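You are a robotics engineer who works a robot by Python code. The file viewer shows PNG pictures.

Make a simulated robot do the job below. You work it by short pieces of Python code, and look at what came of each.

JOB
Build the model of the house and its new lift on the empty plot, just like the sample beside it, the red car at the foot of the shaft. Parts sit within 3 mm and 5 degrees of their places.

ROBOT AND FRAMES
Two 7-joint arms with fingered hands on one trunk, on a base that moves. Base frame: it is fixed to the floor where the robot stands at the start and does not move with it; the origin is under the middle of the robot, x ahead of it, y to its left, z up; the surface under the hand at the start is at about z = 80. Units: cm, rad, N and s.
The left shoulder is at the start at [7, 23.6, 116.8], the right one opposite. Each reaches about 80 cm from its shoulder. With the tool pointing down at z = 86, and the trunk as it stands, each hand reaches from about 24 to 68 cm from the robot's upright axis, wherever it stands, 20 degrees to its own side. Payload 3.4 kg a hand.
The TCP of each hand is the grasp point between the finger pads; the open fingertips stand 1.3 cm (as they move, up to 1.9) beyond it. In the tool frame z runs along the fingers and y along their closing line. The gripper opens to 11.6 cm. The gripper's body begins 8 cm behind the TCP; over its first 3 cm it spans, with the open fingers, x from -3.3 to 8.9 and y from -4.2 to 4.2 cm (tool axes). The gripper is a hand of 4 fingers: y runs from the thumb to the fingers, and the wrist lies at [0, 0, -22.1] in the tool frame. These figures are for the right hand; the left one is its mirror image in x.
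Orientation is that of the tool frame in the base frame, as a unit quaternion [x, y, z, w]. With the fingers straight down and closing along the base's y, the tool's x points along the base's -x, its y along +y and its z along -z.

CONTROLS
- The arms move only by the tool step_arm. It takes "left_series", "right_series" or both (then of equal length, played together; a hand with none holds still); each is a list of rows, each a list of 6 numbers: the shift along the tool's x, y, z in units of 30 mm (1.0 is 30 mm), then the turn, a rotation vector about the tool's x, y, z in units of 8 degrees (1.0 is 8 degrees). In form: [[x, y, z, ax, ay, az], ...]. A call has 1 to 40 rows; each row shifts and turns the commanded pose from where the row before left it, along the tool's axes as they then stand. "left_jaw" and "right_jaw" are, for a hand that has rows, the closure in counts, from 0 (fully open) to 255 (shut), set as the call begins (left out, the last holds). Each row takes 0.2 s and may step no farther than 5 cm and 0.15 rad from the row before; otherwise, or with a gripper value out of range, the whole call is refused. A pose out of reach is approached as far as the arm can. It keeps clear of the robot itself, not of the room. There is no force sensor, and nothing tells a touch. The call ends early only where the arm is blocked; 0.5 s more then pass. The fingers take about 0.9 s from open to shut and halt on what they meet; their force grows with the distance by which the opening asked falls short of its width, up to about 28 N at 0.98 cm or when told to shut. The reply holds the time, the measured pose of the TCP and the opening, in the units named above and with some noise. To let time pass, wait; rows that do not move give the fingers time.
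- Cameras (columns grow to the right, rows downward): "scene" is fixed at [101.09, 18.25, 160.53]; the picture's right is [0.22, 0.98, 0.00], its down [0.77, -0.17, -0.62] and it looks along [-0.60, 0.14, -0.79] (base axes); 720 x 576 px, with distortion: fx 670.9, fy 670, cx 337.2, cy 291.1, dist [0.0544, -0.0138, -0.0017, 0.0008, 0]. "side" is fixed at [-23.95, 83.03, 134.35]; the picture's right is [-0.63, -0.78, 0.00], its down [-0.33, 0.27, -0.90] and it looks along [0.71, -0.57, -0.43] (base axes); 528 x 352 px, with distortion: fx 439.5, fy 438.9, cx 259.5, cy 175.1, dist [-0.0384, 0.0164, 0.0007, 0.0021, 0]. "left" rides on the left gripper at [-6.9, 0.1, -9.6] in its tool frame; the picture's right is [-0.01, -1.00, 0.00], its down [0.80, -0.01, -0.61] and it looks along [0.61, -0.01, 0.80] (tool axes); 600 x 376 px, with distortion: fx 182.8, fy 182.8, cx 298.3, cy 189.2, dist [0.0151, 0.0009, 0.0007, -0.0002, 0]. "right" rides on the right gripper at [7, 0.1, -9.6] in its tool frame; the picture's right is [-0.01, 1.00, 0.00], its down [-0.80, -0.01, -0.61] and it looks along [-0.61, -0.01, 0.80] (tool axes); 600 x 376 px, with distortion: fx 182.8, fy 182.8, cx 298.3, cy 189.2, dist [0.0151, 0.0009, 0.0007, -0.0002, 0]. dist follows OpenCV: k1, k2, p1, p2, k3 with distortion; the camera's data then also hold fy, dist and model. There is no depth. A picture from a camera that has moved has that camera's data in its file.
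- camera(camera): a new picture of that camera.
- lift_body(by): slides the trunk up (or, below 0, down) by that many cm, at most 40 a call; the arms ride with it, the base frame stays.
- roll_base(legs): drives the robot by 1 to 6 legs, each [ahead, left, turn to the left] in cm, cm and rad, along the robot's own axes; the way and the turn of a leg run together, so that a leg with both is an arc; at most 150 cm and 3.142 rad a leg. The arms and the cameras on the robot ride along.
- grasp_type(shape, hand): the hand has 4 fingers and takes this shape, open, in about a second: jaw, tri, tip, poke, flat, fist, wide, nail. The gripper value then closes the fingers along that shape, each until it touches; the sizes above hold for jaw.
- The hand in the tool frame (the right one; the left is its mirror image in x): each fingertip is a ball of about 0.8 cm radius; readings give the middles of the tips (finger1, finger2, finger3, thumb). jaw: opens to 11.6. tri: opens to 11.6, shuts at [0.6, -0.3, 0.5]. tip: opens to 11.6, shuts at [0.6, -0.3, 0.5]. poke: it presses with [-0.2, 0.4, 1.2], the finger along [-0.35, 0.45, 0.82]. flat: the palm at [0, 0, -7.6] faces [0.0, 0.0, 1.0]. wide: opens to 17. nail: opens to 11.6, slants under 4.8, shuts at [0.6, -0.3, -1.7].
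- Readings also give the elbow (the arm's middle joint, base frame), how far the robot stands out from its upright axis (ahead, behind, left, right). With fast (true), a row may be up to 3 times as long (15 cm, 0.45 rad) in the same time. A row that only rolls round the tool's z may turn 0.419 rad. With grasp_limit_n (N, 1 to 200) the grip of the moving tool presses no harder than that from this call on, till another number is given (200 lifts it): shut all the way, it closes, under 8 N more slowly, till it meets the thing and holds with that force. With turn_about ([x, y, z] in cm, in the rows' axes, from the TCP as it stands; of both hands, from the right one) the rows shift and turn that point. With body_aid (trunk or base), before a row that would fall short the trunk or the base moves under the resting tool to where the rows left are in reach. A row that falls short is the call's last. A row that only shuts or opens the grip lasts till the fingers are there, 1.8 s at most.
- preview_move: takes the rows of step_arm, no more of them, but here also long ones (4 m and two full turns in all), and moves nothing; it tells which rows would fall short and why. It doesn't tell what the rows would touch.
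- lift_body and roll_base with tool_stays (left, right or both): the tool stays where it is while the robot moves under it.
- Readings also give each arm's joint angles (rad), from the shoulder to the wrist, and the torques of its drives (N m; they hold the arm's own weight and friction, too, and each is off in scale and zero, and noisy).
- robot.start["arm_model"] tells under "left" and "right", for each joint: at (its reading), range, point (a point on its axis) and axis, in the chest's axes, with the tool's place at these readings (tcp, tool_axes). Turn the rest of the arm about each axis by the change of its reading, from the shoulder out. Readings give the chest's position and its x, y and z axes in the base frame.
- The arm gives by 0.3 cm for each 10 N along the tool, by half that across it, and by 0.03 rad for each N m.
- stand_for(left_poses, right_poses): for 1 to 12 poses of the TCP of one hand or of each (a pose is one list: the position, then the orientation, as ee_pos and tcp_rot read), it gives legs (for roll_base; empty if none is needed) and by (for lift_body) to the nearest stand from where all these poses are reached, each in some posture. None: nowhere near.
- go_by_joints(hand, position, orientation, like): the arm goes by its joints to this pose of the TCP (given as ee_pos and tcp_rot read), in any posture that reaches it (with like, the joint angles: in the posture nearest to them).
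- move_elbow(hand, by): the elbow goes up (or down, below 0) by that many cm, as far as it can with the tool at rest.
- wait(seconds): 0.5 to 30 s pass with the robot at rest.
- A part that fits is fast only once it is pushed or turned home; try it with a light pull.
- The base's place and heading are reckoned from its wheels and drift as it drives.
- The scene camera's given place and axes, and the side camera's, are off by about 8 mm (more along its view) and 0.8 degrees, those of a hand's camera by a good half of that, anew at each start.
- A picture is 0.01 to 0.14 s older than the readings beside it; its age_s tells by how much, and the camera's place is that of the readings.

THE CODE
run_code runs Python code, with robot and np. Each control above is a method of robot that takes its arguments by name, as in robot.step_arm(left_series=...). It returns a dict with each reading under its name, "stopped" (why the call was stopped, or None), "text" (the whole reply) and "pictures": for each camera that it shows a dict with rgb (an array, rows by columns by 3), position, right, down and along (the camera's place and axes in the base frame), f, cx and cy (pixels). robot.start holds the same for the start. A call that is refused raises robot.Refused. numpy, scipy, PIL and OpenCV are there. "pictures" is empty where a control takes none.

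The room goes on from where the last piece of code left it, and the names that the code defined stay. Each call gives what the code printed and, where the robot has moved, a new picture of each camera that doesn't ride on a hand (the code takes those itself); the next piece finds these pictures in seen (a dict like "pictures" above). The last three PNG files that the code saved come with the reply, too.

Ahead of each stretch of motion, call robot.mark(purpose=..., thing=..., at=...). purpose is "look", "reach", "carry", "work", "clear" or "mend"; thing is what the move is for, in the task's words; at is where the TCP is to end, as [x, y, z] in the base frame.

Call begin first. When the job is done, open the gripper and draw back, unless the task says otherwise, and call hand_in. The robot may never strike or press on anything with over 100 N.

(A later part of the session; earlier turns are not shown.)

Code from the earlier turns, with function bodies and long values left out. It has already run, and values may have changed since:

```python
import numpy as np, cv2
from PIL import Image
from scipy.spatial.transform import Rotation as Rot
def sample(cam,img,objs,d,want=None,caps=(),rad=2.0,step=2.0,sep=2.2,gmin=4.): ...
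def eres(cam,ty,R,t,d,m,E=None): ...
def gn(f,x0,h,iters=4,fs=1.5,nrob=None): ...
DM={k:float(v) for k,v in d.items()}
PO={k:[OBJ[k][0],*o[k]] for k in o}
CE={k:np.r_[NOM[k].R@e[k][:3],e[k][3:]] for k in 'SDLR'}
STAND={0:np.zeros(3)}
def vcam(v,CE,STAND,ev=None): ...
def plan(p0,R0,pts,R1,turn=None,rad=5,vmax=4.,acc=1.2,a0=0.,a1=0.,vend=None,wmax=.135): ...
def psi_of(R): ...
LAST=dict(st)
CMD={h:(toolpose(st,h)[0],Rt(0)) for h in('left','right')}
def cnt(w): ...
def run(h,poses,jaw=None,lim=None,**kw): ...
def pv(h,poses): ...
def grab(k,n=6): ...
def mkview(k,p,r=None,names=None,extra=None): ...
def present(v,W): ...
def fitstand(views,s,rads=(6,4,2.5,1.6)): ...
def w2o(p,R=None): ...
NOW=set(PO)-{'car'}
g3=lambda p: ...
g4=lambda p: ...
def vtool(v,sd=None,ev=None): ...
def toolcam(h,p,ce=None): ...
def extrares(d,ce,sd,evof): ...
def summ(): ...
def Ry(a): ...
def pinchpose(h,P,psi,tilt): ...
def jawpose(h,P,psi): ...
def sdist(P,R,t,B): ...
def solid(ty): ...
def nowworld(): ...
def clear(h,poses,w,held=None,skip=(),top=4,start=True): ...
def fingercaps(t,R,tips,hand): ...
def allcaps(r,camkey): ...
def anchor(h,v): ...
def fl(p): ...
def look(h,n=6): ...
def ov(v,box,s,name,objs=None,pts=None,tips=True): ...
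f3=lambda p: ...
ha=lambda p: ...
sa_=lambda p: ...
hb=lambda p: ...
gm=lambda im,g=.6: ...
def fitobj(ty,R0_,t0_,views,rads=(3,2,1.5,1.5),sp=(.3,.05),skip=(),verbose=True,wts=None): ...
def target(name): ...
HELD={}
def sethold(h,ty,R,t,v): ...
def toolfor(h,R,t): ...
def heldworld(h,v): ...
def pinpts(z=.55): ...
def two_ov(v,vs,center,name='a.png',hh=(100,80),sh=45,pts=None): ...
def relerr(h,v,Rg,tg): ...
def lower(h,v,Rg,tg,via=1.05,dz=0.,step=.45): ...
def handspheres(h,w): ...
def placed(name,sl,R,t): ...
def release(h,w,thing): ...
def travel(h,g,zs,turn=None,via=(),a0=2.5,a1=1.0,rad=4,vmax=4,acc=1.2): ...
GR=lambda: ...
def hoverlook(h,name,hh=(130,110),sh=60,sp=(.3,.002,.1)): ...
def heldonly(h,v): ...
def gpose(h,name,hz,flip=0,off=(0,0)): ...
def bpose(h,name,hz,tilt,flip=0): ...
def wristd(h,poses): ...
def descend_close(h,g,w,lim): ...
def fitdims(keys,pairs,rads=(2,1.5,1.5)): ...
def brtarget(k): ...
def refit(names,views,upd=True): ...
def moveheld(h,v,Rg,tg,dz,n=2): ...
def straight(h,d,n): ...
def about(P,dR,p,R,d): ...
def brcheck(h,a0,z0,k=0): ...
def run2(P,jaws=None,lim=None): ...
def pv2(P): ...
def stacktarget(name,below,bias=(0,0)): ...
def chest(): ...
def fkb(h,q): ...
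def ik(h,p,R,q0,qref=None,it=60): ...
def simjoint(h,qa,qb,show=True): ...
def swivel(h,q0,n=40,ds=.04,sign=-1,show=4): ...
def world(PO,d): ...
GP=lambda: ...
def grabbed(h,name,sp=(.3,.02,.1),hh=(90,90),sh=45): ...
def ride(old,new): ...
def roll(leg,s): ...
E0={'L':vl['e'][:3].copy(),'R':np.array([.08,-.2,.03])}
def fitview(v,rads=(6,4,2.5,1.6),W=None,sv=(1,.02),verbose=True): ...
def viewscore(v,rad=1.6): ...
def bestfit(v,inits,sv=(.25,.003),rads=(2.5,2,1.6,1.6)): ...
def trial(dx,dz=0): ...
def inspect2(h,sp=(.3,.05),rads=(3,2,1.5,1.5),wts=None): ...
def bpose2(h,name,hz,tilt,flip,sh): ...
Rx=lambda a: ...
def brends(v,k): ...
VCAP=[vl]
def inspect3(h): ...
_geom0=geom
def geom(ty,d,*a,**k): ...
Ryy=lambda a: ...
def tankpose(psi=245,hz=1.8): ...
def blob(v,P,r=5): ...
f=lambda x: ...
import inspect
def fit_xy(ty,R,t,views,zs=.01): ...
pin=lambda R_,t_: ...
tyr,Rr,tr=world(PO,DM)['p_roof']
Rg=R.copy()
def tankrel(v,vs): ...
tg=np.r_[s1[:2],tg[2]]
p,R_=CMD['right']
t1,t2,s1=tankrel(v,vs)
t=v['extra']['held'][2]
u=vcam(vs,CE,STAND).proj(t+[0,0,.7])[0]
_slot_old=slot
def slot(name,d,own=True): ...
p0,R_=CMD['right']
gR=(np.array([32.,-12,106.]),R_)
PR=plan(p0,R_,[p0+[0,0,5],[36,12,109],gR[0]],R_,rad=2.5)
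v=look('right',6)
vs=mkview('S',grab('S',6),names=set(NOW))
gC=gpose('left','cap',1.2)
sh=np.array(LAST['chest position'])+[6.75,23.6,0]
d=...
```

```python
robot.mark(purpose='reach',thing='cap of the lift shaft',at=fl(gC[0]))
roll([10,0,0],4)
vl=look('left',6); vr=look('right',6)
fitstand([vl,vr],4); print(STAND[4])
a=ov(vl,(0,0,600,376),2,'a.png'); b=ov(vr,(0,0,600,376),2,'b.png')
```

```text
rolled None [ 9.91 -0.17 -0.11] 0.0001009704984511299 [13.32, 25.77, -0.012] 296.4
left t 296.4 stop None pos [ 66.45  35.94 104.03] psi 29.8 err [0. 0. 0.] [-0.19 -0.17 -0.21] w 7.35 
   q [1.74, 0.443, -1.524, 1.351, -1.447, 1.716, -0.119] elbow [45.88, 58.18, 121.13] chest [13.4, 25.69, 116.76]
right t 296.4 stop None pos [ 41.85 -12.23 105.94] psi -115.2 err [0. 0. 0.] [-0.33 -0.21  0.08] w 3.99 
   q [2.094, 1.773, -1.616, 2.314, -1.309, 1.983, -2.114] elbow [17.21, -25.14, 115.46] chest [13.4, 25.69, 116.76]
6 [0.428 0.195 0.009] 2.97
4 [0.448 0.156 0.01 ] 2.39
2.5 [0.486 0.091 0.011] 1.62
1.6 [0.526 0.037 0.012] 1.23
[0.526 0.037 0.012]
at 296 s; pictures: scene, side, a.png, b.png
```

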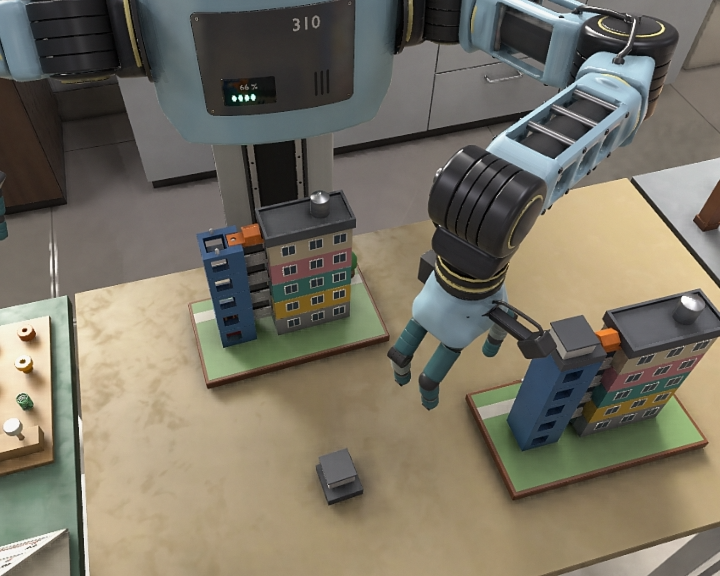

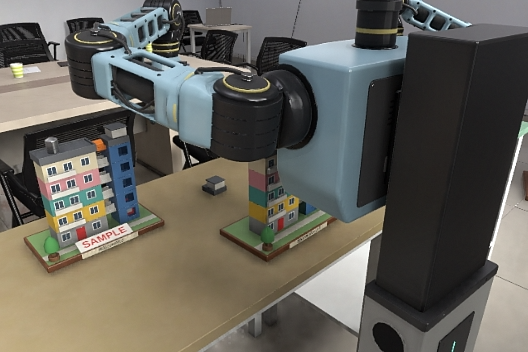

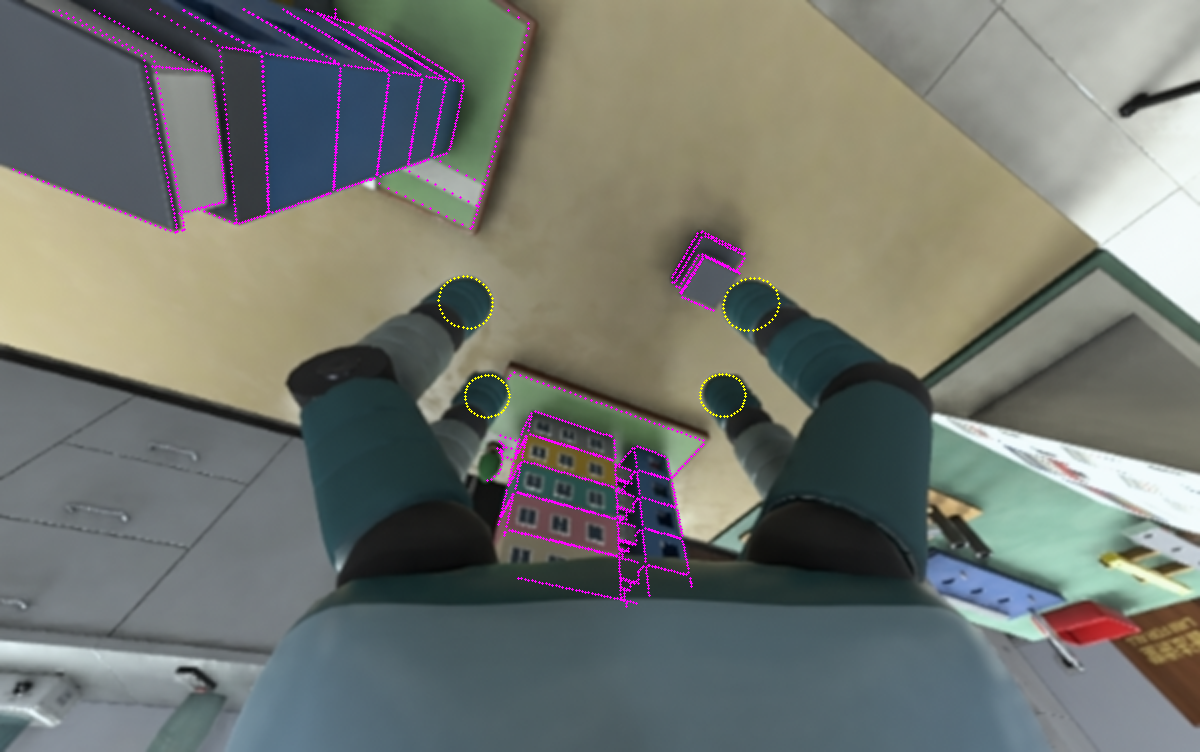

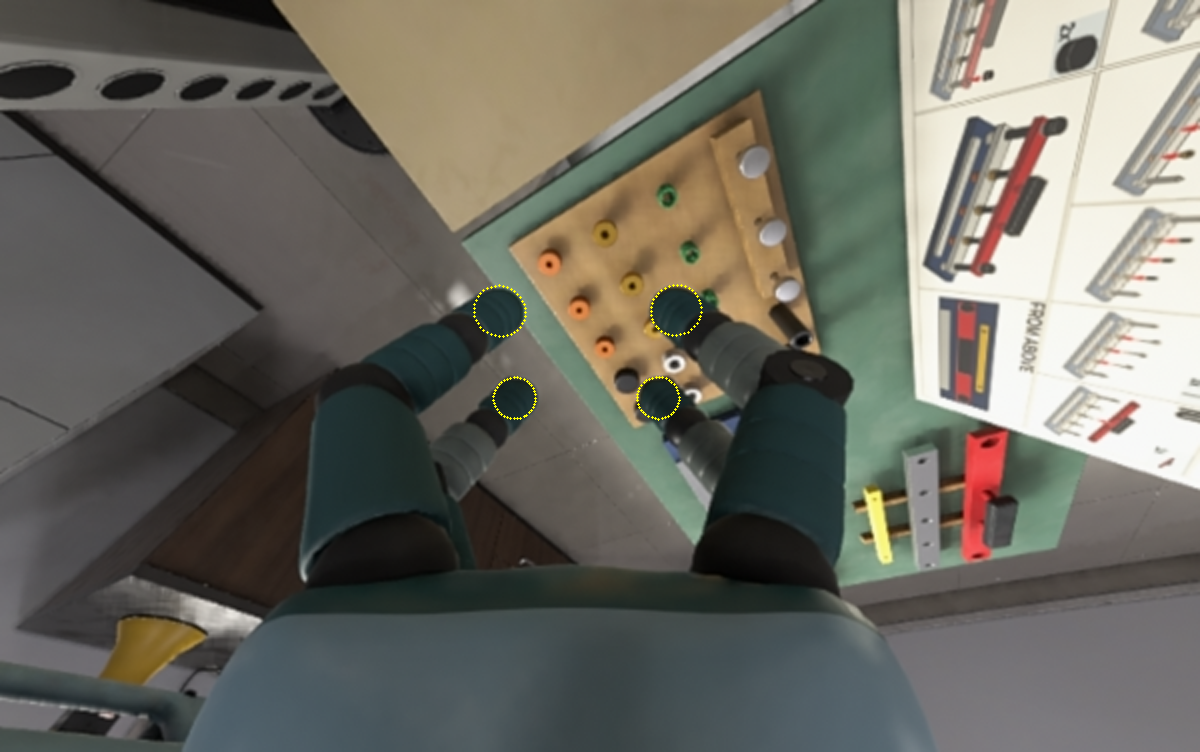

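```python
E0['L']=np.zeros(3)
vl['e'][:]=0; fitview(vl,rads=(3,2,1.6,1.6),sv=(.25,.003)); anchor('left',vl)
gC=gpose('left','cap',1.12); gH=(gC[0]+[0,0,4.6],gC[1])
PL=plan(*CMD['left'],[gH[0]+[0,1.5,6],gH[0]],gH[1],rad=4,a1=1.); clear('left',PL,6.6); wristd('left',PL+[gC])
if pv('left',PL+[gC]):
    robot.mark(purpose='reach',thing='cap of the lift shaft',at=fl(gC[0]))
    run('left',PL,jaw=cnt(6.6))
    v,vs,R,t=hoverlook('left','cap',hh=(110,100),sh=50); print(PO['cap'])
```

```text
view L e [0.007 0.05  0.095] [-0.27 -0.1  -0.04] med px 0.21 n 1028
clear [('cap', (2.4, 9)), ('table', (4.71, 9)), ('s_cap', (6.52, 0)), ('s_sh4', (7.38, 0))] of 10
wrist distance 49.2 .. 54.5
preview 11 rows: every row is in reach
left t 299.6 stop None pos [66.79 24.6  86.03] psi 7.0 err [-0.08   0.161 -0.005] [0.23 0.01 0.2 ] w 6.53 
   q [1.447, 0.065, -1.672, 1.028, -1.623, 1.415, -0.464] elbow [47.62, 48.03, 113.39] chest [13.34, 25.77, 116.87]
view L e [ 0.176  0.121 -0.006] [-0.45  0.36 -0.25] med px 0.23 n 310
fit cap t [67.12  25.242 79.672] yaw -82.8 tilt [0.  0.1] shift [ 0.011 -0.005  0.04 ] [-0.1  0.  -0.3] n [226, 68] med 0.3 sd [0.007 0.006 0.017 0.102 0.105 0.114]
['cap', np.float64(67.10885845741457), np.float64(25.247534506483635), np.float64(-1.4406781437072307)]
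at 300 s; pictures: scene, side, a.png
```

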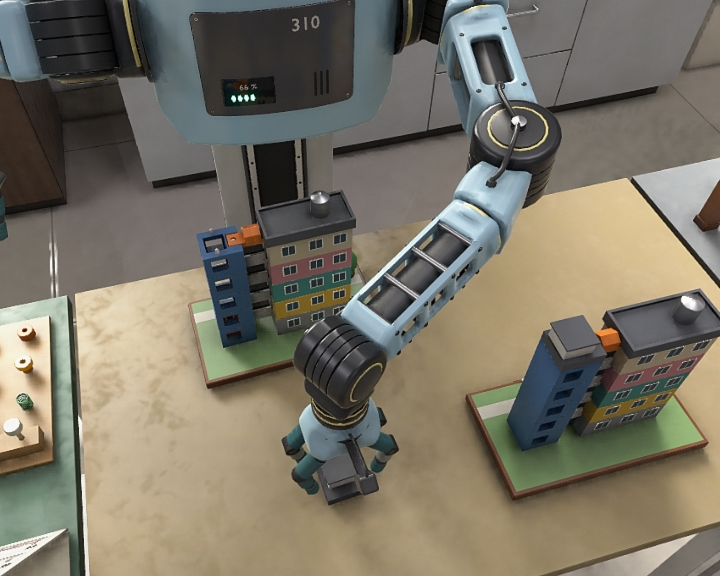

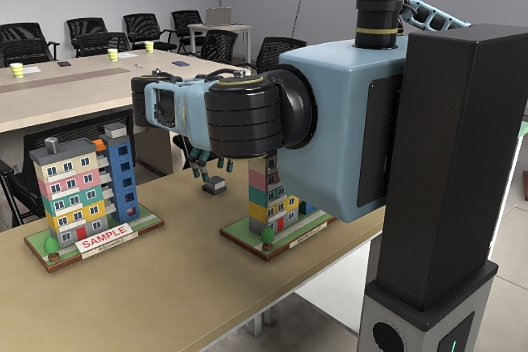

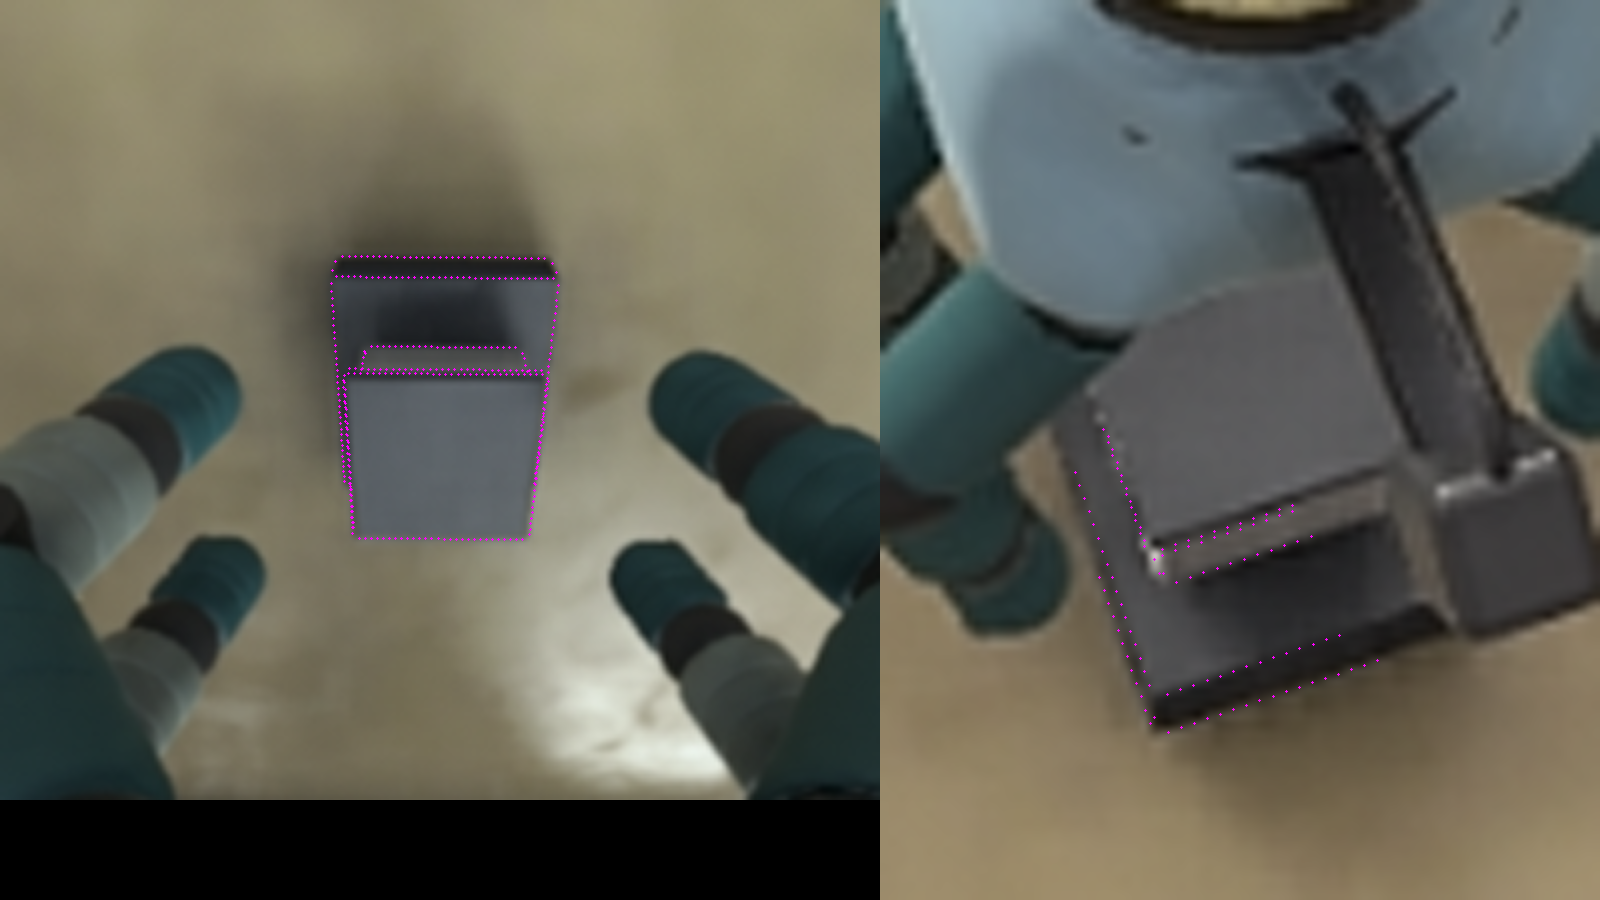

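```python
gC=gpose('left','cap',1.1)
r=descend_close('left',gC,None,10)
v,vs=grabbed('left','cap'); print(HELD['left'][2], np.degrees(Rot.from_matrix(HELD['left'][1]).as_rotvec()))
```

```text
left t 301.1 stop None pos [66.68 24.54 81.51] psi 6.9 err [-0.19   0.101  0.095] [ 0.36 -0.32  0.09] w 6.53 
   q [1.368, 0.024, -1.71, 0.946, -1.662, 1.335, -0.492] elbow [47.08, 47.06, 110.89] chest [13.33, 25.77, 116.87]
left t 302.7 stop None pos [66.71 24.55 81.51] psi 6.9 err [-0.16   0.111  0.095] [ 0.25 -0.33  0.09] w 4.11 
   q [1.368, 0.024, -1.71, 0.946, -1.662, 1.335, -0.494] elbow [47.08, 47.06, 110.89] chest [13.34, 25.76, 116.87]
[[-1.93, 2.93, 0.4], [1.88, 2.94, 0.54], [1.93, -2.89, 0.47], [-1.9, -2.82, 0.44]]
view L e [ 0.079 -0.052 -0.124] [-0.  0. -0.] med px 0.14 n 16
fit cap t [67.119 25.328 79.52 ] yaw -82.2 tilt [ 1.1 -0. ] shift [ 0.01   0.081 -0.111] [0.  1.1 0.4] n [252, 37] med 0.61 sd [0.009 0.009 0.01  0.218 0.215 0.141]
[ 0.076 -0.015  1.728] [ 126.214 -126.855   -1.739]
at 303 s; pictures: scene, side, b.png
```

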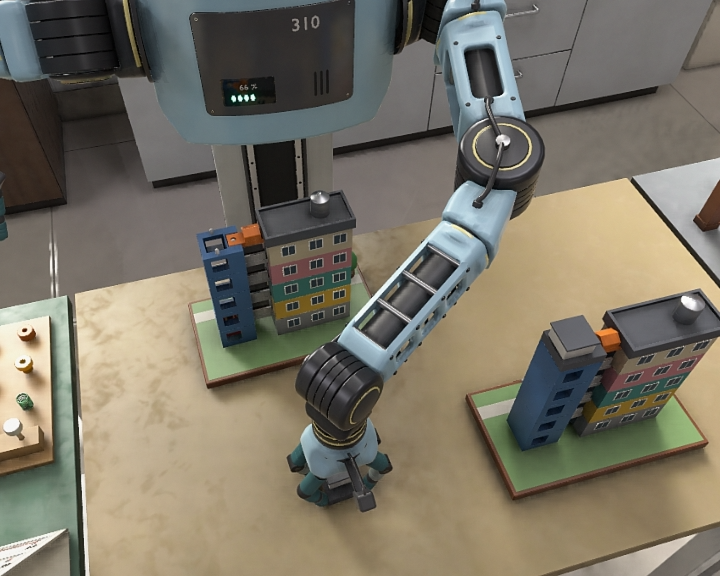

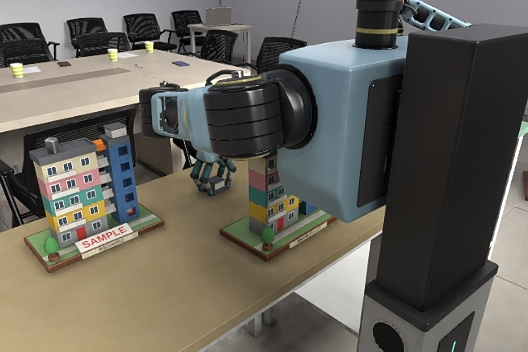

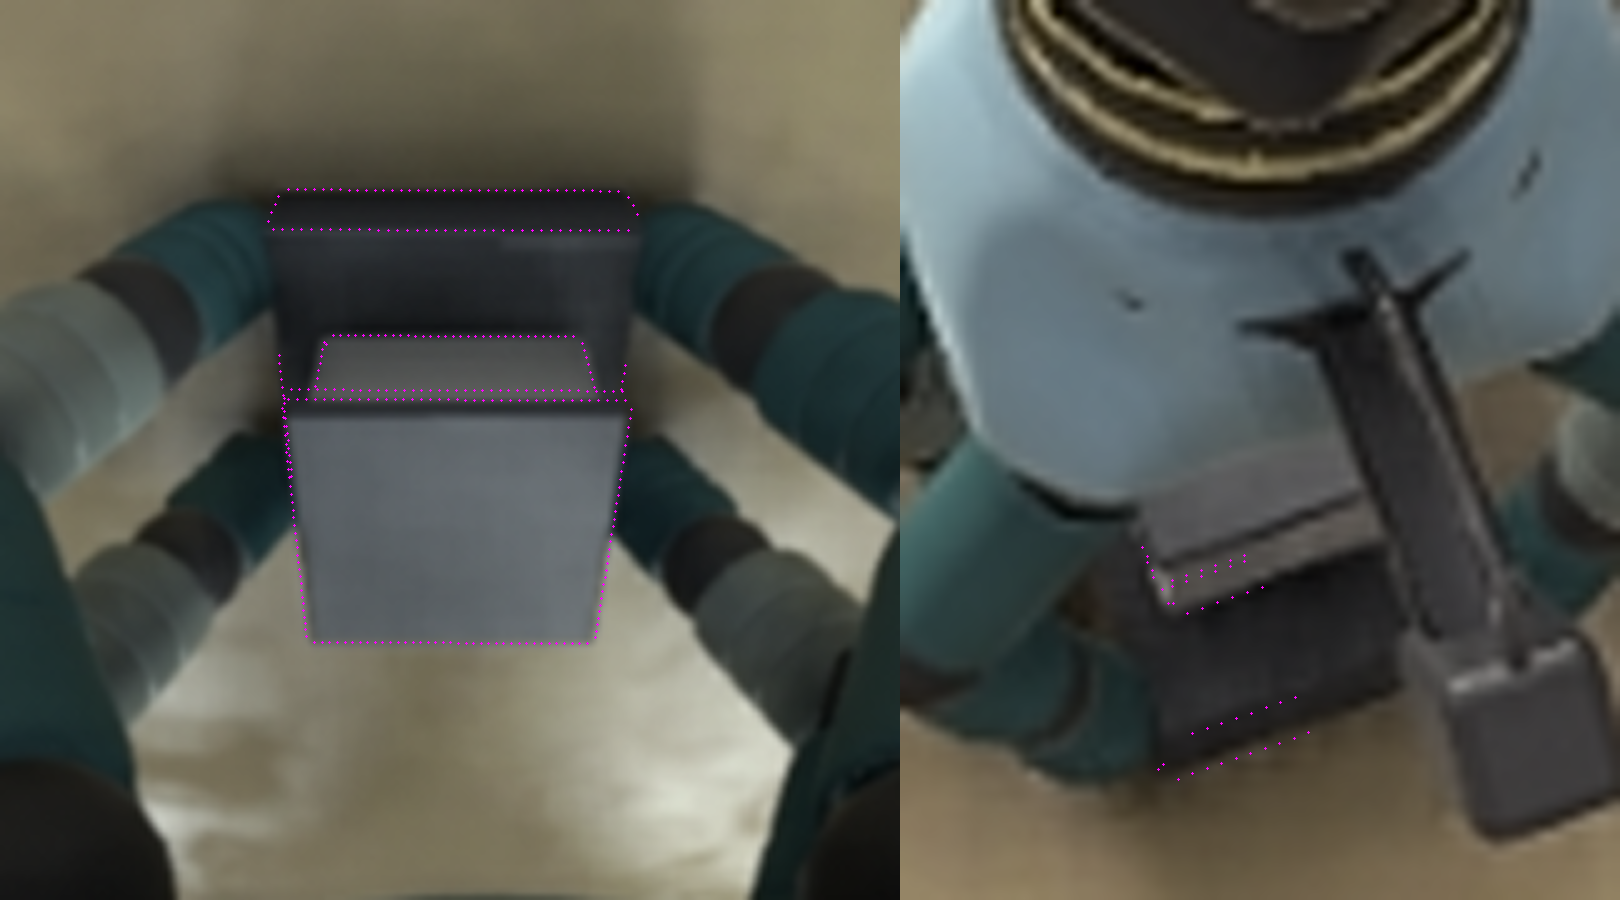

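```python
VCG=v
print(_geom0('cap',DM)[1])
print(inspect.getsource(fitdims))
print(type(VCAP),len(VCAP))
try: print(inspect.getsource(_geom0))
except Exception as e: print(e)
```

```text
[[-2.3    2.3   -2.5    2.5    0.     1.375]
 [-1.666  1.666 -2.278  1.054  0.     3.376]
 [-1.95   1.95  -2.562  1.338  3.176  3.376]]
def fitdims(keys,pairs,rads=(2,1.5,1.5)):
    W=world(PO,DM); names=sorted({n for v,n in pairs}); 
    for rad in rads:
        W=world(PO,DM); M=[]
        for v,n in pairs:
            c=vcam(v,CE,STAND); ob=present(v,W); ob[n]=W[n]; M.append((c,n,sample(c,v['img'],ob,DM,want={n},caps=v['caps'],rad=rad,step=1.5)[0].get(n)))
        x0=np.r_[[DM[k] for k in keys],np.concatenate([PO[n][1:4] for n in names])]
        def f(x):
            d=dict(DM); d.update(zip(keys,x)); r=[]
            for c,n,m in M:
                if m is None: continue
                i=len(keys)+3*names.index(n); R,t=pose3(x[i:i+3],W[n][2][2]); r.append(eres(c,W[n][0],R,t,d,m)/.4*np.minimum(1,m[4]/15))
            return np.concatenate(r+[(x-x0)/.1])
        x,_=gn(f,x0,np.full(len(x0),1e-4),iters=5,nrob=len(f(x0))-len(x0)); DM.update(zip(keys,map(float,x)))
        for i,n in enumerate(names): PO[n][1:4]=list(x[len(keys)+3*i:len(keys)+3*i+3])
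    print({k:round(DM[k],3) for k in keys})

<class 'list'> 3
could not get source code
at 303 s; pictures: none, as the robot has not moved
```

```python
old={k:DM[k] for k in['CH','CR','cy','CT','CP']}
def capshow(name):
    W=world(PO,DM); ty,R,t=W['s_cap']; R,t=fitobj(ty,R,t,[vl],skip={'s_cap'},sp=(.1,.003,.01))
    q=dict(vl); q['extra']={'c':(ty,R,t)}; q['names']=set(); 
    u=vcam(vl,CE,STAND).proj(t+[0,0,2])[0]
    E=np.array(geom('cap',DM)[0]); P=np.concatenate([a+(b-a)*np.linspace(0,1,7)[:,None] for a,b in E])
    a=ov(vl,(40,5,150,125),7,None,tips=False)
    ty,R,t=VCG['extra']['held']; R,t=fitobj(ty,R,t,[VCG],sp=(.3,.01,.02)); VCG['extra']={'held':(ty,R,t)}
    u=vcam(VCG,CE,STAND).proj(t+[0,0,2])[0]; b=ov(VCG,(u[0]-55,u[1]-65,u[0]+55,u[1]+55),7,None,tips=False)
    Image.fromarray(np.clip(255*(np.hstack([a,b])/255.)**.7,0,255).astype(np.uint8)).save(name)
capshow('a.png')
DM.update(CH=1.4,CR=3.4,cy=-.6,CT=3.6,CP=3.8); capshow('b.png')
```

```text
fit cap t [ 65.958  51.279 100.258] yaw 3.7 tilt [-0.2 -0.9] shift [-0.108  0.147 -0.155] [ 0.9 -0.2 -0.3] n [236] med 0.6 sd [0.011 0.009 0.014 0.081 0.114 0.1  ]
fit cap t [67.114 25.335 79.519] yaw -82.2 tilt [ 1.4 -0.3] shift [-0.005  0.007 -0.002] [ 0.3  0.3 -0. ] n [242] med 0.53 sd [0.009 0.009 0.01  0.2   0.211 0.137]
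fit cap t [65.815 51.494 99.954] yaw 4.0 tilt [-0.1 -1.3] shift [-0.252  0.362 -0.46 ] [ 1.3 -0.1 -0. ] n [281] med 0.91 sd [0.01  0.009 0.014 0.082 0.118 0.103]
fit cap t [67.074 25.343 79.354] yaw -82.2 tilt [ 0.3 -0.5] shift [-0.04   0.007 -0.165] [ 0.2 -1.1 -0. ] n [240] med 0.73 sd [0.009 0.009 0.01  0.187 0.224 0.129]
at 303 s; pictures: a.png, b.png
```

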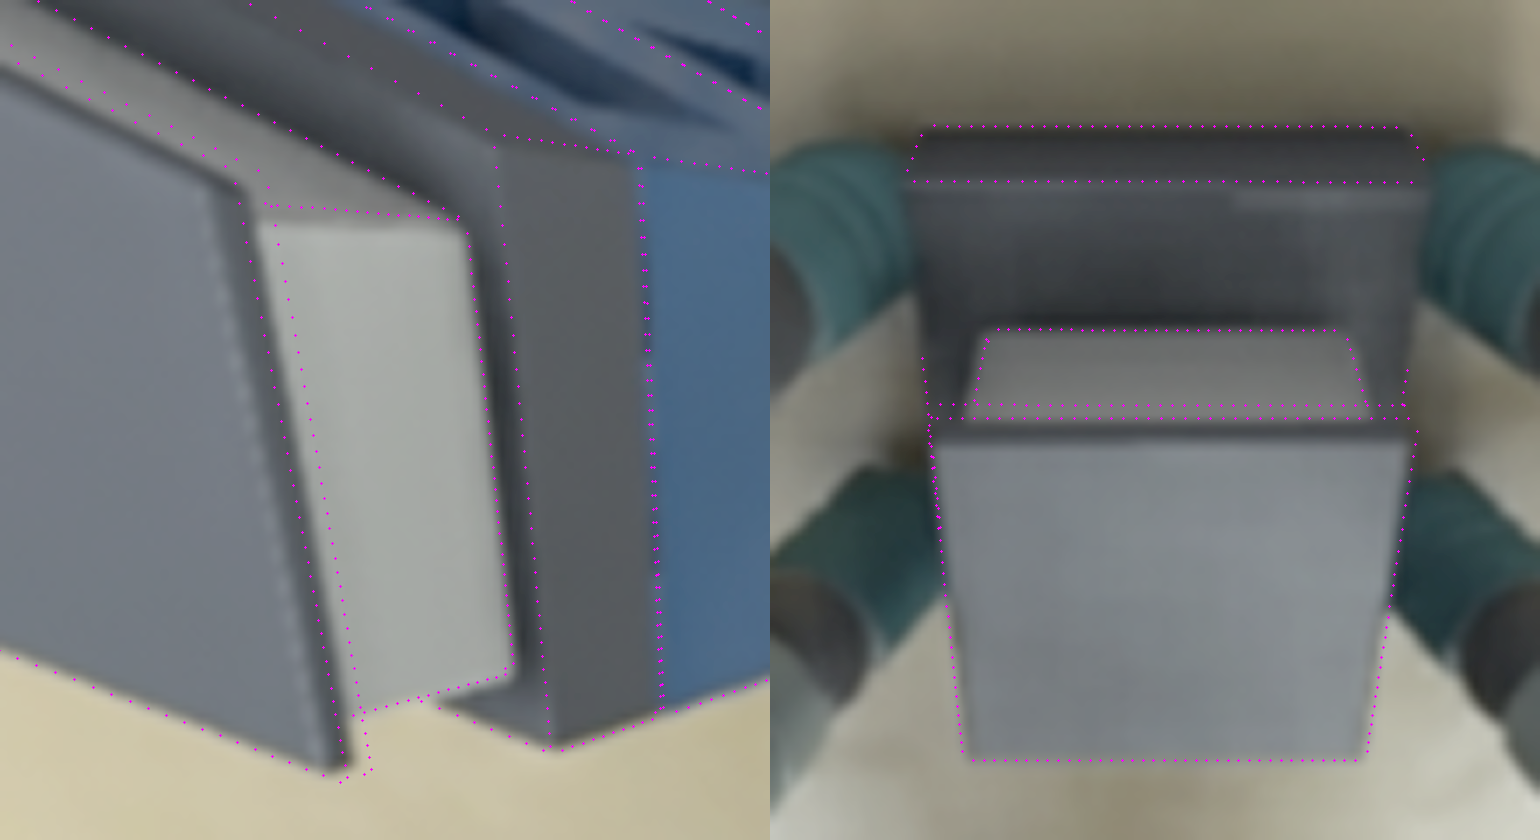

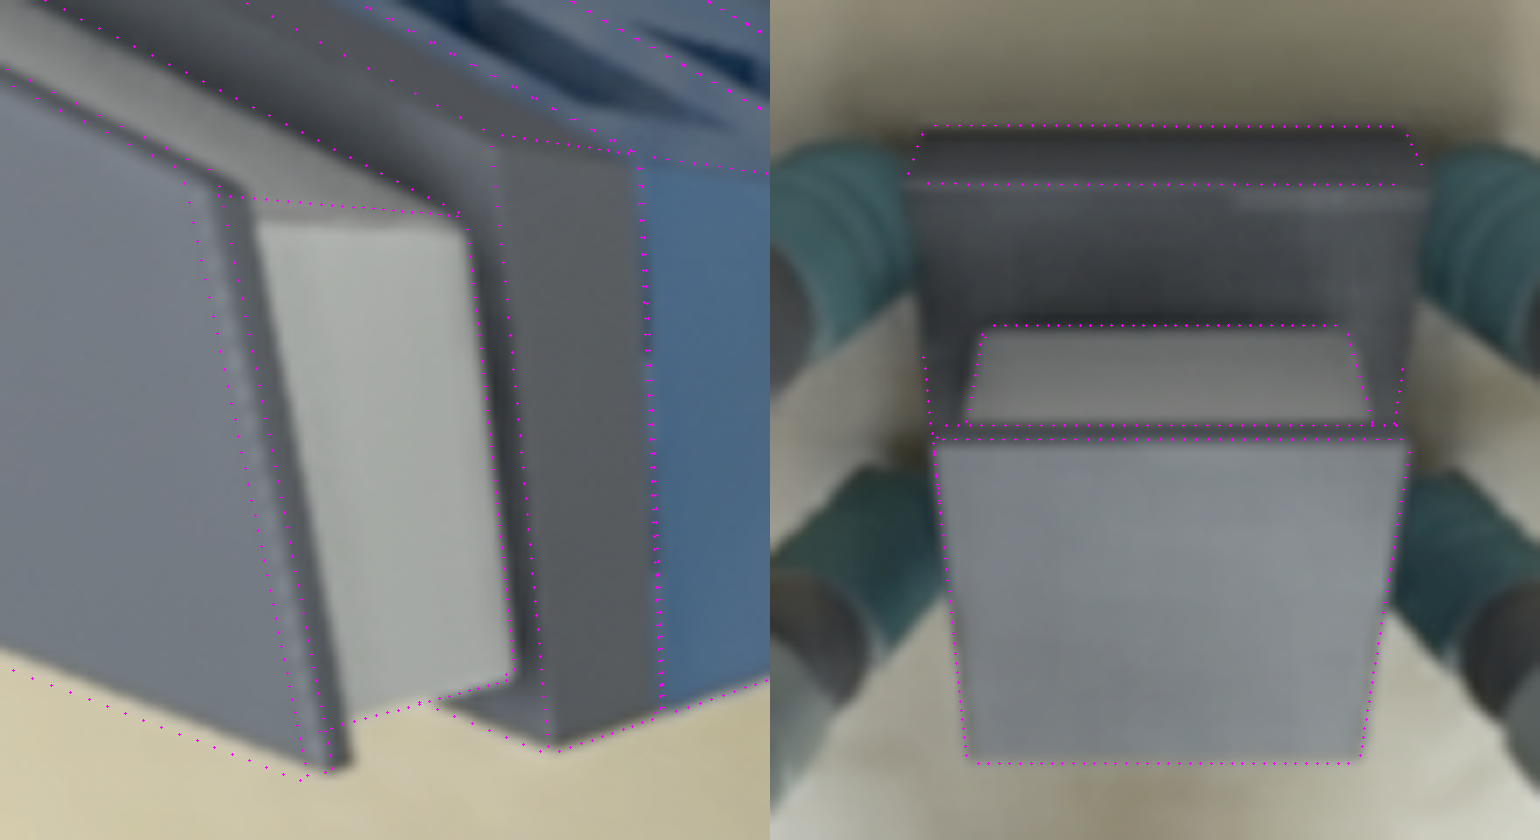

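```python
_geom1=geom
def boxE(b):
    x0,x1,y0,y1,z0,z1=b; E=[]
    for z in(z0,z1): E+=[[[x0,y0,z],[x1,y0,z]],[[x0,y1,z],[x1,y1,z]],[[x0,y0,z],[x0,y1,z]],[[x1,y0,z],[x1,y1,z]]]
    return E+[[[x,y,z0],[x,y,z1]] for x in(x0,x1) for y in(y0,y1)]
def geom(ty,d,*a,**k):
    if ty!='cap' or 'Ct' not in d: return _geom1(ty,d,*a,**k)
    B=[(-2.3,2.3,-2.5,2.5,0,d['CH']),(-d['CR']/2,d['CR']/2,d['cy']-d['CRy']/2,d['cy']+d['CRy']/2,d['CH'],d['CT']-d['Ct']),(-d['CP']/2,d['CP']/2,d['cy']-d['CPy']/2,d['cy']+d['CPy']/2,d['CT']-d['Ct'],d['CT'])]
    return np.array(boxE(B[0])+boxE(B[1])[:4]+boxE(B[1])[8:]+boxE(B[2]),float),np.array(B,float)
DM.update(CH=1.4,CR=3.25,CRy=3.25,cy=-.6,CT=3.5,CP=3.7,CPy=3.7,Ct=.25)
keys=['CH','CR','CRy','cy','CT','CP','CPy','Ct']
W=world(PO,DM)
items=[(vl,'s_cap',W['s_cap'][1],W['s_cap'][2])]+[(q,'cap',W['cap'][1],W['cap'][2]) for q in VCAP]+[(VCG,'cap',W['cap'][1],W['cap'][2]+[0,.07,-.03])]
print([q['k'] for q in VCAP])
x=np.r_[[DM[k] for k in keys],np.zeros(6*len(items))]; x0=x.copy()
sg=np.r_[[.15]*8,np.tile([.12,.12,.1,.006,.006,.01],len(items))]
def posei(x,i):
    e=x[8+6*i:14+6*i]; return Rot.from_rotvec(e[3:]).as_matrix()@items[i][2],items[i][3]+e[:3]
for rad in (3,2.5,2,1.5,1.2):
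    DM.update(zip(keys,map(float,x))); M=[]
    for i,(q,n,_,_) in enumerate(items):
        c=vcam(q,CE,STAND); ob={k:w for k,w in present(q,W).items() if k!=n}; ob['X']=('cap',*posei(x,i)); M.append((c,sample(c,q['img'],ob,DM,want={'X'},caps=q['caps'],rad=rad,step=1.2)[0].get('X')))
    def f(x):
        d=dict(DM); d.update(zip(keys,x))
        return np.concatenate([eres(c,'cap',*posei(x,i),d,m)/.4*np.minimum(1,m[4]/15) for i,(c,m) in enumerate(M) if m is not None]+[(x-x0)/sg])
    x,C=gn(f,x,np.full(len(x),1e-4),iters=5,nrob=len(f(x))-len(x))
    print(rad,dict(zip(keys,x[:8].round(3))),np.median(np.abs(f(x))).round(2))
DM.update(zip(keys,map(float,x))); print(x[8:].reshape(-1,6))
VCG['extra']={'held':('cap',*posei(x,len(items)-1))}
capshow('a.png')
```

```text
['L', 'L', 'R']
3 {'CH': np.float64(1.407), 'CR': np.float64(3.332), 'CRy': np.float64(3.372), 'cy': np.float64(-0.598), 'CT': np.float64(3.462), 'CP': np.float64(3.8), 'CPy': np.float64(3.723), 'Ct': np.float64(0.221)} 0.62
2.5 {'CH': np.float64(1.384), 'CR': np.float64(3.381), 'CRy': np.float64(3.352), 'cy': np.float64(-0.608), 'CT': np.float64(3.465), 'CP': np.float64(3.788), 'CPy': np.float64(3.706), 'Ct': np.float64(0.247)} 0.42
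2 {'CH': np.float64(1.377), 'CR': np.float64(3.372), 'CRy': np.float64(3.359), 'cy': np.float64(-0.609), 'CT': np.float64(3.452), 'CP': np.float64(3.784), 'CPy': np.float64(3.707), 'Ct': np.float64(0.258)} 0.43
1.5 {'CH': np.float64(1.375), 'CR': np.float64(3.372), 'CRy': np.float64(3.355), 'cy': np.float64(-0.608), 'CT': np.float64(3.453), 'CP': np.float64(3.786), 'CPy': np.float64(3.705), 'Ct': np.float64(0.26)} 0.47
1.2 {'CH': np.float64(1.372), 'CR': np.float64(3.373), 'CRy': np.float64(3.355), 'cy': np.float64(-0.609), 'CT': np.float64(3.451), 'CP': np.float64(3.786), 'CPy': np.float64(3.709), 'Ct': np.float64(0.26)} 0.42
[[-0.129  0.158 -0.185  0.008 -0.006 -0.002]
 [-0.001  0.006  0.001  0.017  0.001  0.001]
 [-0.005  0.001  0.01  -0.008 -0.005 -0.002]
 [-0.043 -0.058  0.159  0.025  0.009  0.006]
 [ 0.063  0.015 -0.012  0.001  0.006  0.011]]
fit cap t [ 65.933  51.289 100.224] yaw 4.0 tilt [-0.3 -0.4] shift [-0.133  0.157 -0.189] [ 0.4 -0.3 -0. ] n [316] med 0.45 sd [0.01  0.008 0.013 0.075 0.079 0.084]
fit cap t [67.173 25.333 79.592] yaw -81.9 tilt [ 0.3 -0. ] shift [0.001 0.    0.003] [-0. -0.  0.] n [313] med 0.41 sd [0.006 0.008 0.008 0.179 0.09  0.121]
at 303 s; pictures: a.png
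```

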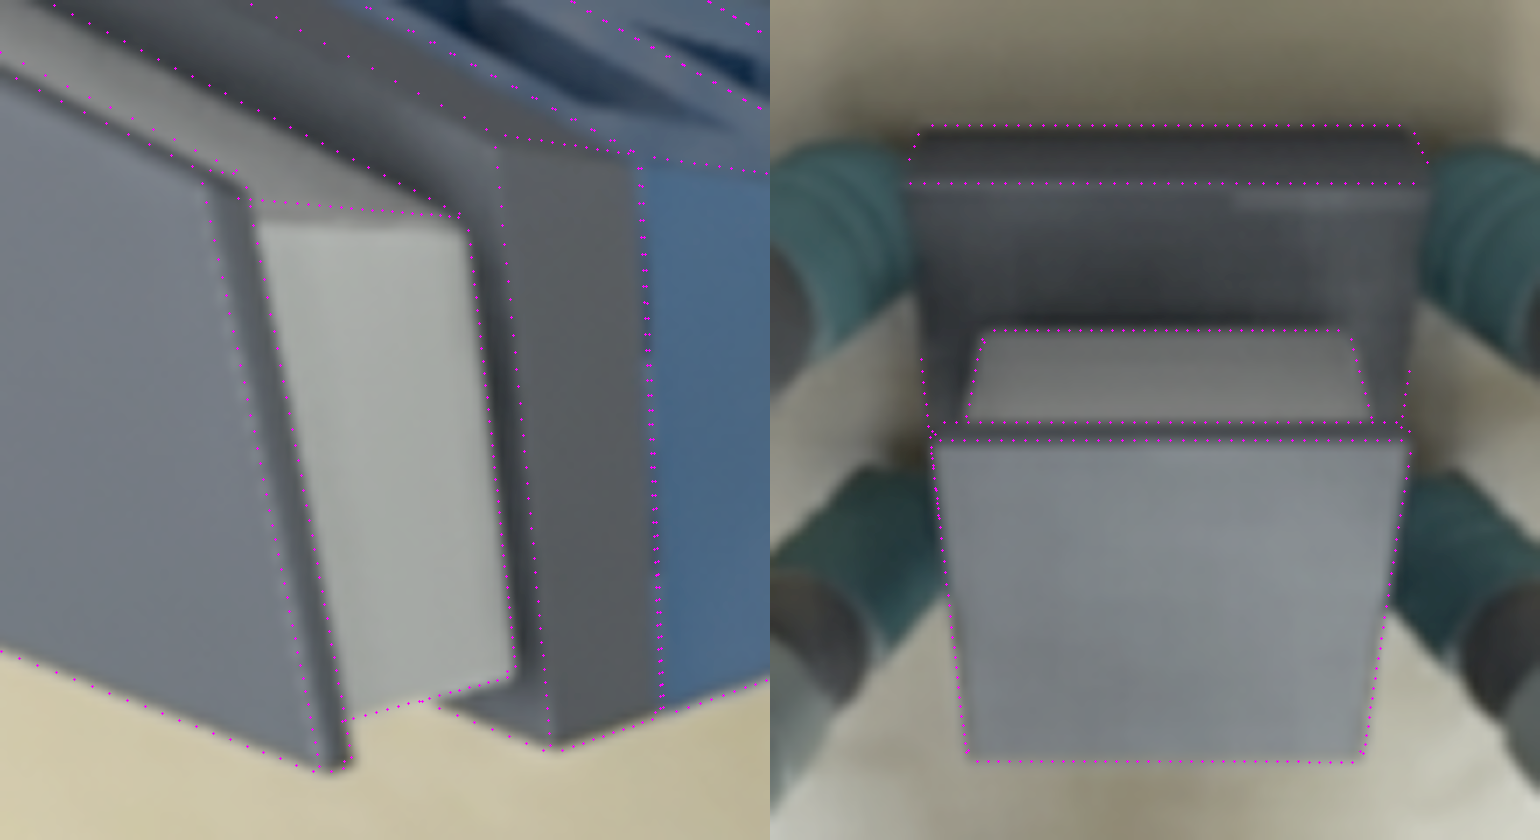

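```python
ty,R,t=VCG['extra']['held']; sethold('left',ty,R,t,VCG); print(HELD['left'][2])
Rg,tg=stacktarget('cap','p_sh4'); print(tg, np.degrees(np.arctan2(Rg[1,0],Rg[0,0])))
g=toolfor('left',Rg,tg+[0,0,2.2]); p0=CMD['left'][0]; print(p0,g[0],psi_of(g[1]))
PL=plan(*CMD['left'],[p0+[0,0,4],[59,20.5,99],[50,16.5,105.8],[g[0][0]+1.5,g[0][1]+.2,105.8],g[0]],g[1],rad=4,a0=2.5,a1=2.5)
clear('left',PL,4.6,held=HELD['left'],top=8); wristd('left',PL); pv('left',PL)
print([fl(p)+[round(psi_of(R_))] for p,R_ in PL])
```

```text
[ 0.021 -0.017  1.656]
below is off by [-0.009  0.051] yaw 0.25
[ 42.292  15.254 100.332] 5.799206206925807
[66.943 24.535 81.248] [ 41.926  14.732 104.188] 94.56212685611771
clear [('table', (0.26, 0)), ('table/part', (0.35, 0)), ('p_br4/part', (1.27, 18)), ('p_sh4/part', (1.42, 18)), ('p_sh4', (1.92, 18)), ('p_br4', (2.51, 16)), ('p_roof/part', (2.83, 18)), ('p_roof', (2.89, 15))] of 19
wrist distance 42.3 .. 54.5
preview 19 rows: every row is in reach
[[66.94, 24.54, 82.06, 7], [66.77, 24.45, 84.04, 7], [66.02, 24.07, 86.56, 10], [65.0, 23.55, 88.61, 16], [63.91, 22.99, 90.5, 22], [62.81, 22.44, 92.4, 29], [61.72, 21.88, 94.3, 35], [60.61, 21.32, 96.19, 41], [59.36, 20.71, 97.97, 48], [57.93, 20.04, 99.58, 54], [56.34, 19.32, 101.0, 60], [54.64, 18.56, 102.29, 67], [52.94, 17.81, 103.58, 73], [51.13, 17.07, 104.71, 79], [49.13, 16.38, 105.48, 85], [46.88, 15.76, 105.8, 92], [44.26, 15.15, 105.57, 95], [42.49, 14.81, 104.77, 95], [41.93, 14.73, 104.19, 95]]
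at 303 s; pictures: scene, side
```

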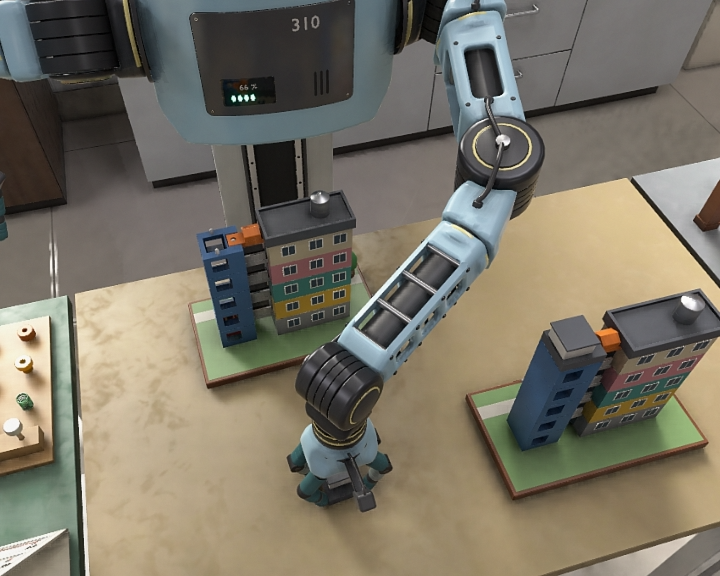

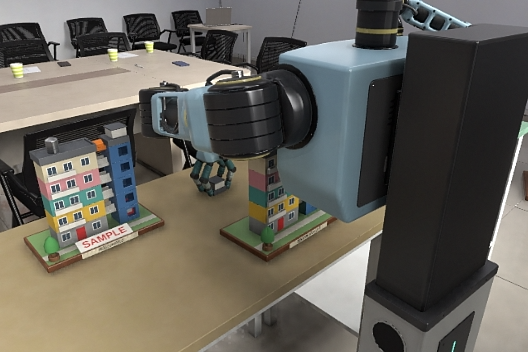

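```python
robot.mark(purpose='carry',thing='cap of the lift shaft',at=fl(toolfor('left',Rg,tg)[0]))
run('left',PL)
E0['L']=np.array(LAST['left_ee_pos'])*0
v,vs=inspect2('left',sp=(.2,.02)); relerr('left',v,Rg,tg); print('actual - commanded',w2o(*vtool(v))[0]-CMD['left'][0], HELD['left'][2])
two_ov(v,vs,tg+[0,0,2.5],hh=(150,130),sh=55)
```

```text
left t 307.1 stop None pos [ 41.73  14.77 104.35] psi 94.5 err [-0.196  0.038  0.162] [-0.15 -0.1  -0.1 ] w 4.11 
   q [1.806, -0.061, -1.44, 1.733, -1.316, 1.653, 1.904] elbow [46.3, 44.65, 123.5] chest [13.31, 25.75, 116.77]
181 [ 0.01  -0.1   -0.048] [ 0.24  0.06 -0.31]
181 [ 0.011 -0.099 -0.047] [ 0.23  0.06 -0.3 ]
181 [ 0.01  -0.1   -0.048] [ 0.24  0.06 -0.31]
181 [ 0.01  -0.099 -0.047] [ 0.23  0.06 -0.31]
fit cap t [ 42.16   15.24  102.688] yaw 5.8 tilt [-0.4  0.3] shift [ 0.003 -0.019  0.001] [-0.3 -0.5  0.4] n [310, 26] med 0.39 sd [0.008 0.007 0.008 0.088 0.173 0.132]
part vs seat (seat axes): d [-0.132 -0.001  2.356] rot [-0.35 -0.38 -0.01]
actual - commanded [-0.133  0.006  0.155] [ 0.04  -0.019  1.655]
at 307 s; pictures: scene, side, a.png
```

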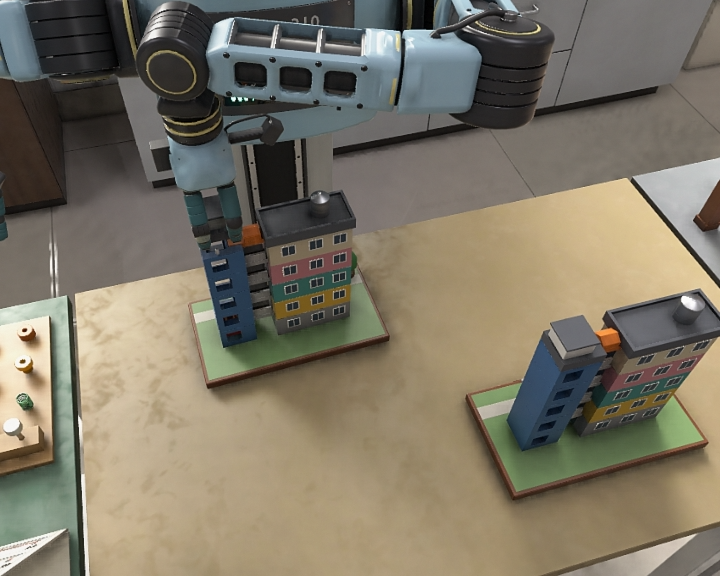

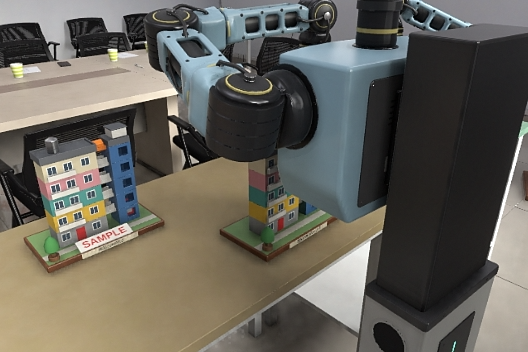

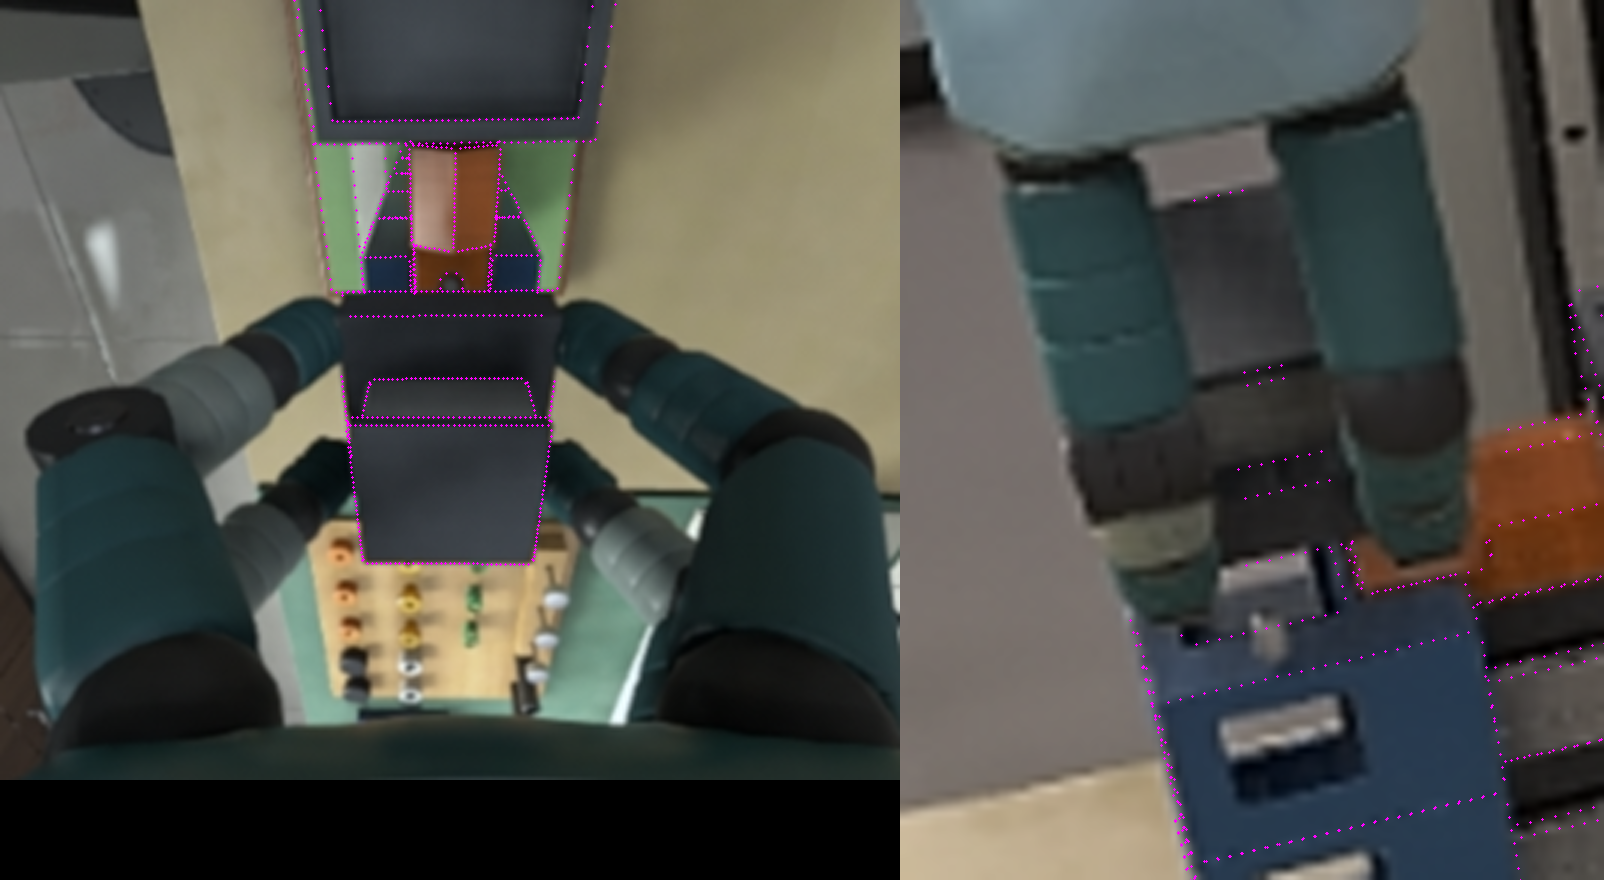

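```python
def shrel(v,vs):
    ty4,R4,t4=world(PO,DM)['p_sh4']
    Ra,ta=fitobj(ty4,R4,t4,[v,vs],sp=(.1,.002,.01),skip={'p_sh4'},rads=(2,1.5,1.5))
    Rb,tb=fitobj(ty4,R4,t4,[v],sp=(.05,.002,.005),skip={'p_sh4'},rads=(2,1.5,1.5))
    t=v['extra']['held'][2]
    print('cap - sh4 (both)',R4.T@(t-ta)-[0,0,3.82],' (hand)',R4.T@(t-tb)-[0,0,3.82])
    u=vcam(v,CE,STAND).proj(tg+Rg@[0,2.5,.5])[0]
    im=ov(v,(u[0]-55,u[1]-55,u[0]+55,u[1]+30),12,None,tips=False)
    Image.fromarray(np.clip(255*(im/255.)**.6,0,255).astype(np.uint8)).save('b.png')
shrel(v,vs)
```

```text
fit sh t [42.249 15.31  96.437] yaw 5.2 tilt [-0.  -0.1] shift [-0.031  0.027 -0.075] [ 0.1 -0.  -0.9] n [89, 85] med 0.56 sd [0.01  0.008 0.012 0.104 0.107 0.178]
fit sh t [42.306 15.247 96.313] yaw 5.9 tilt [ 0. -0.] shift [ 0.026 -0.036 -0.199] [ 0.   0.  -0.2] n [94] med 0.41 sd [0.011 0.015 0.023 0.109 0.107 0.196]
cap - sh4 (both) [-0.095 -0.06   2.431]  (hand) [-0.145  0.008  2.555]
at 307 s; pictures: b.png
```

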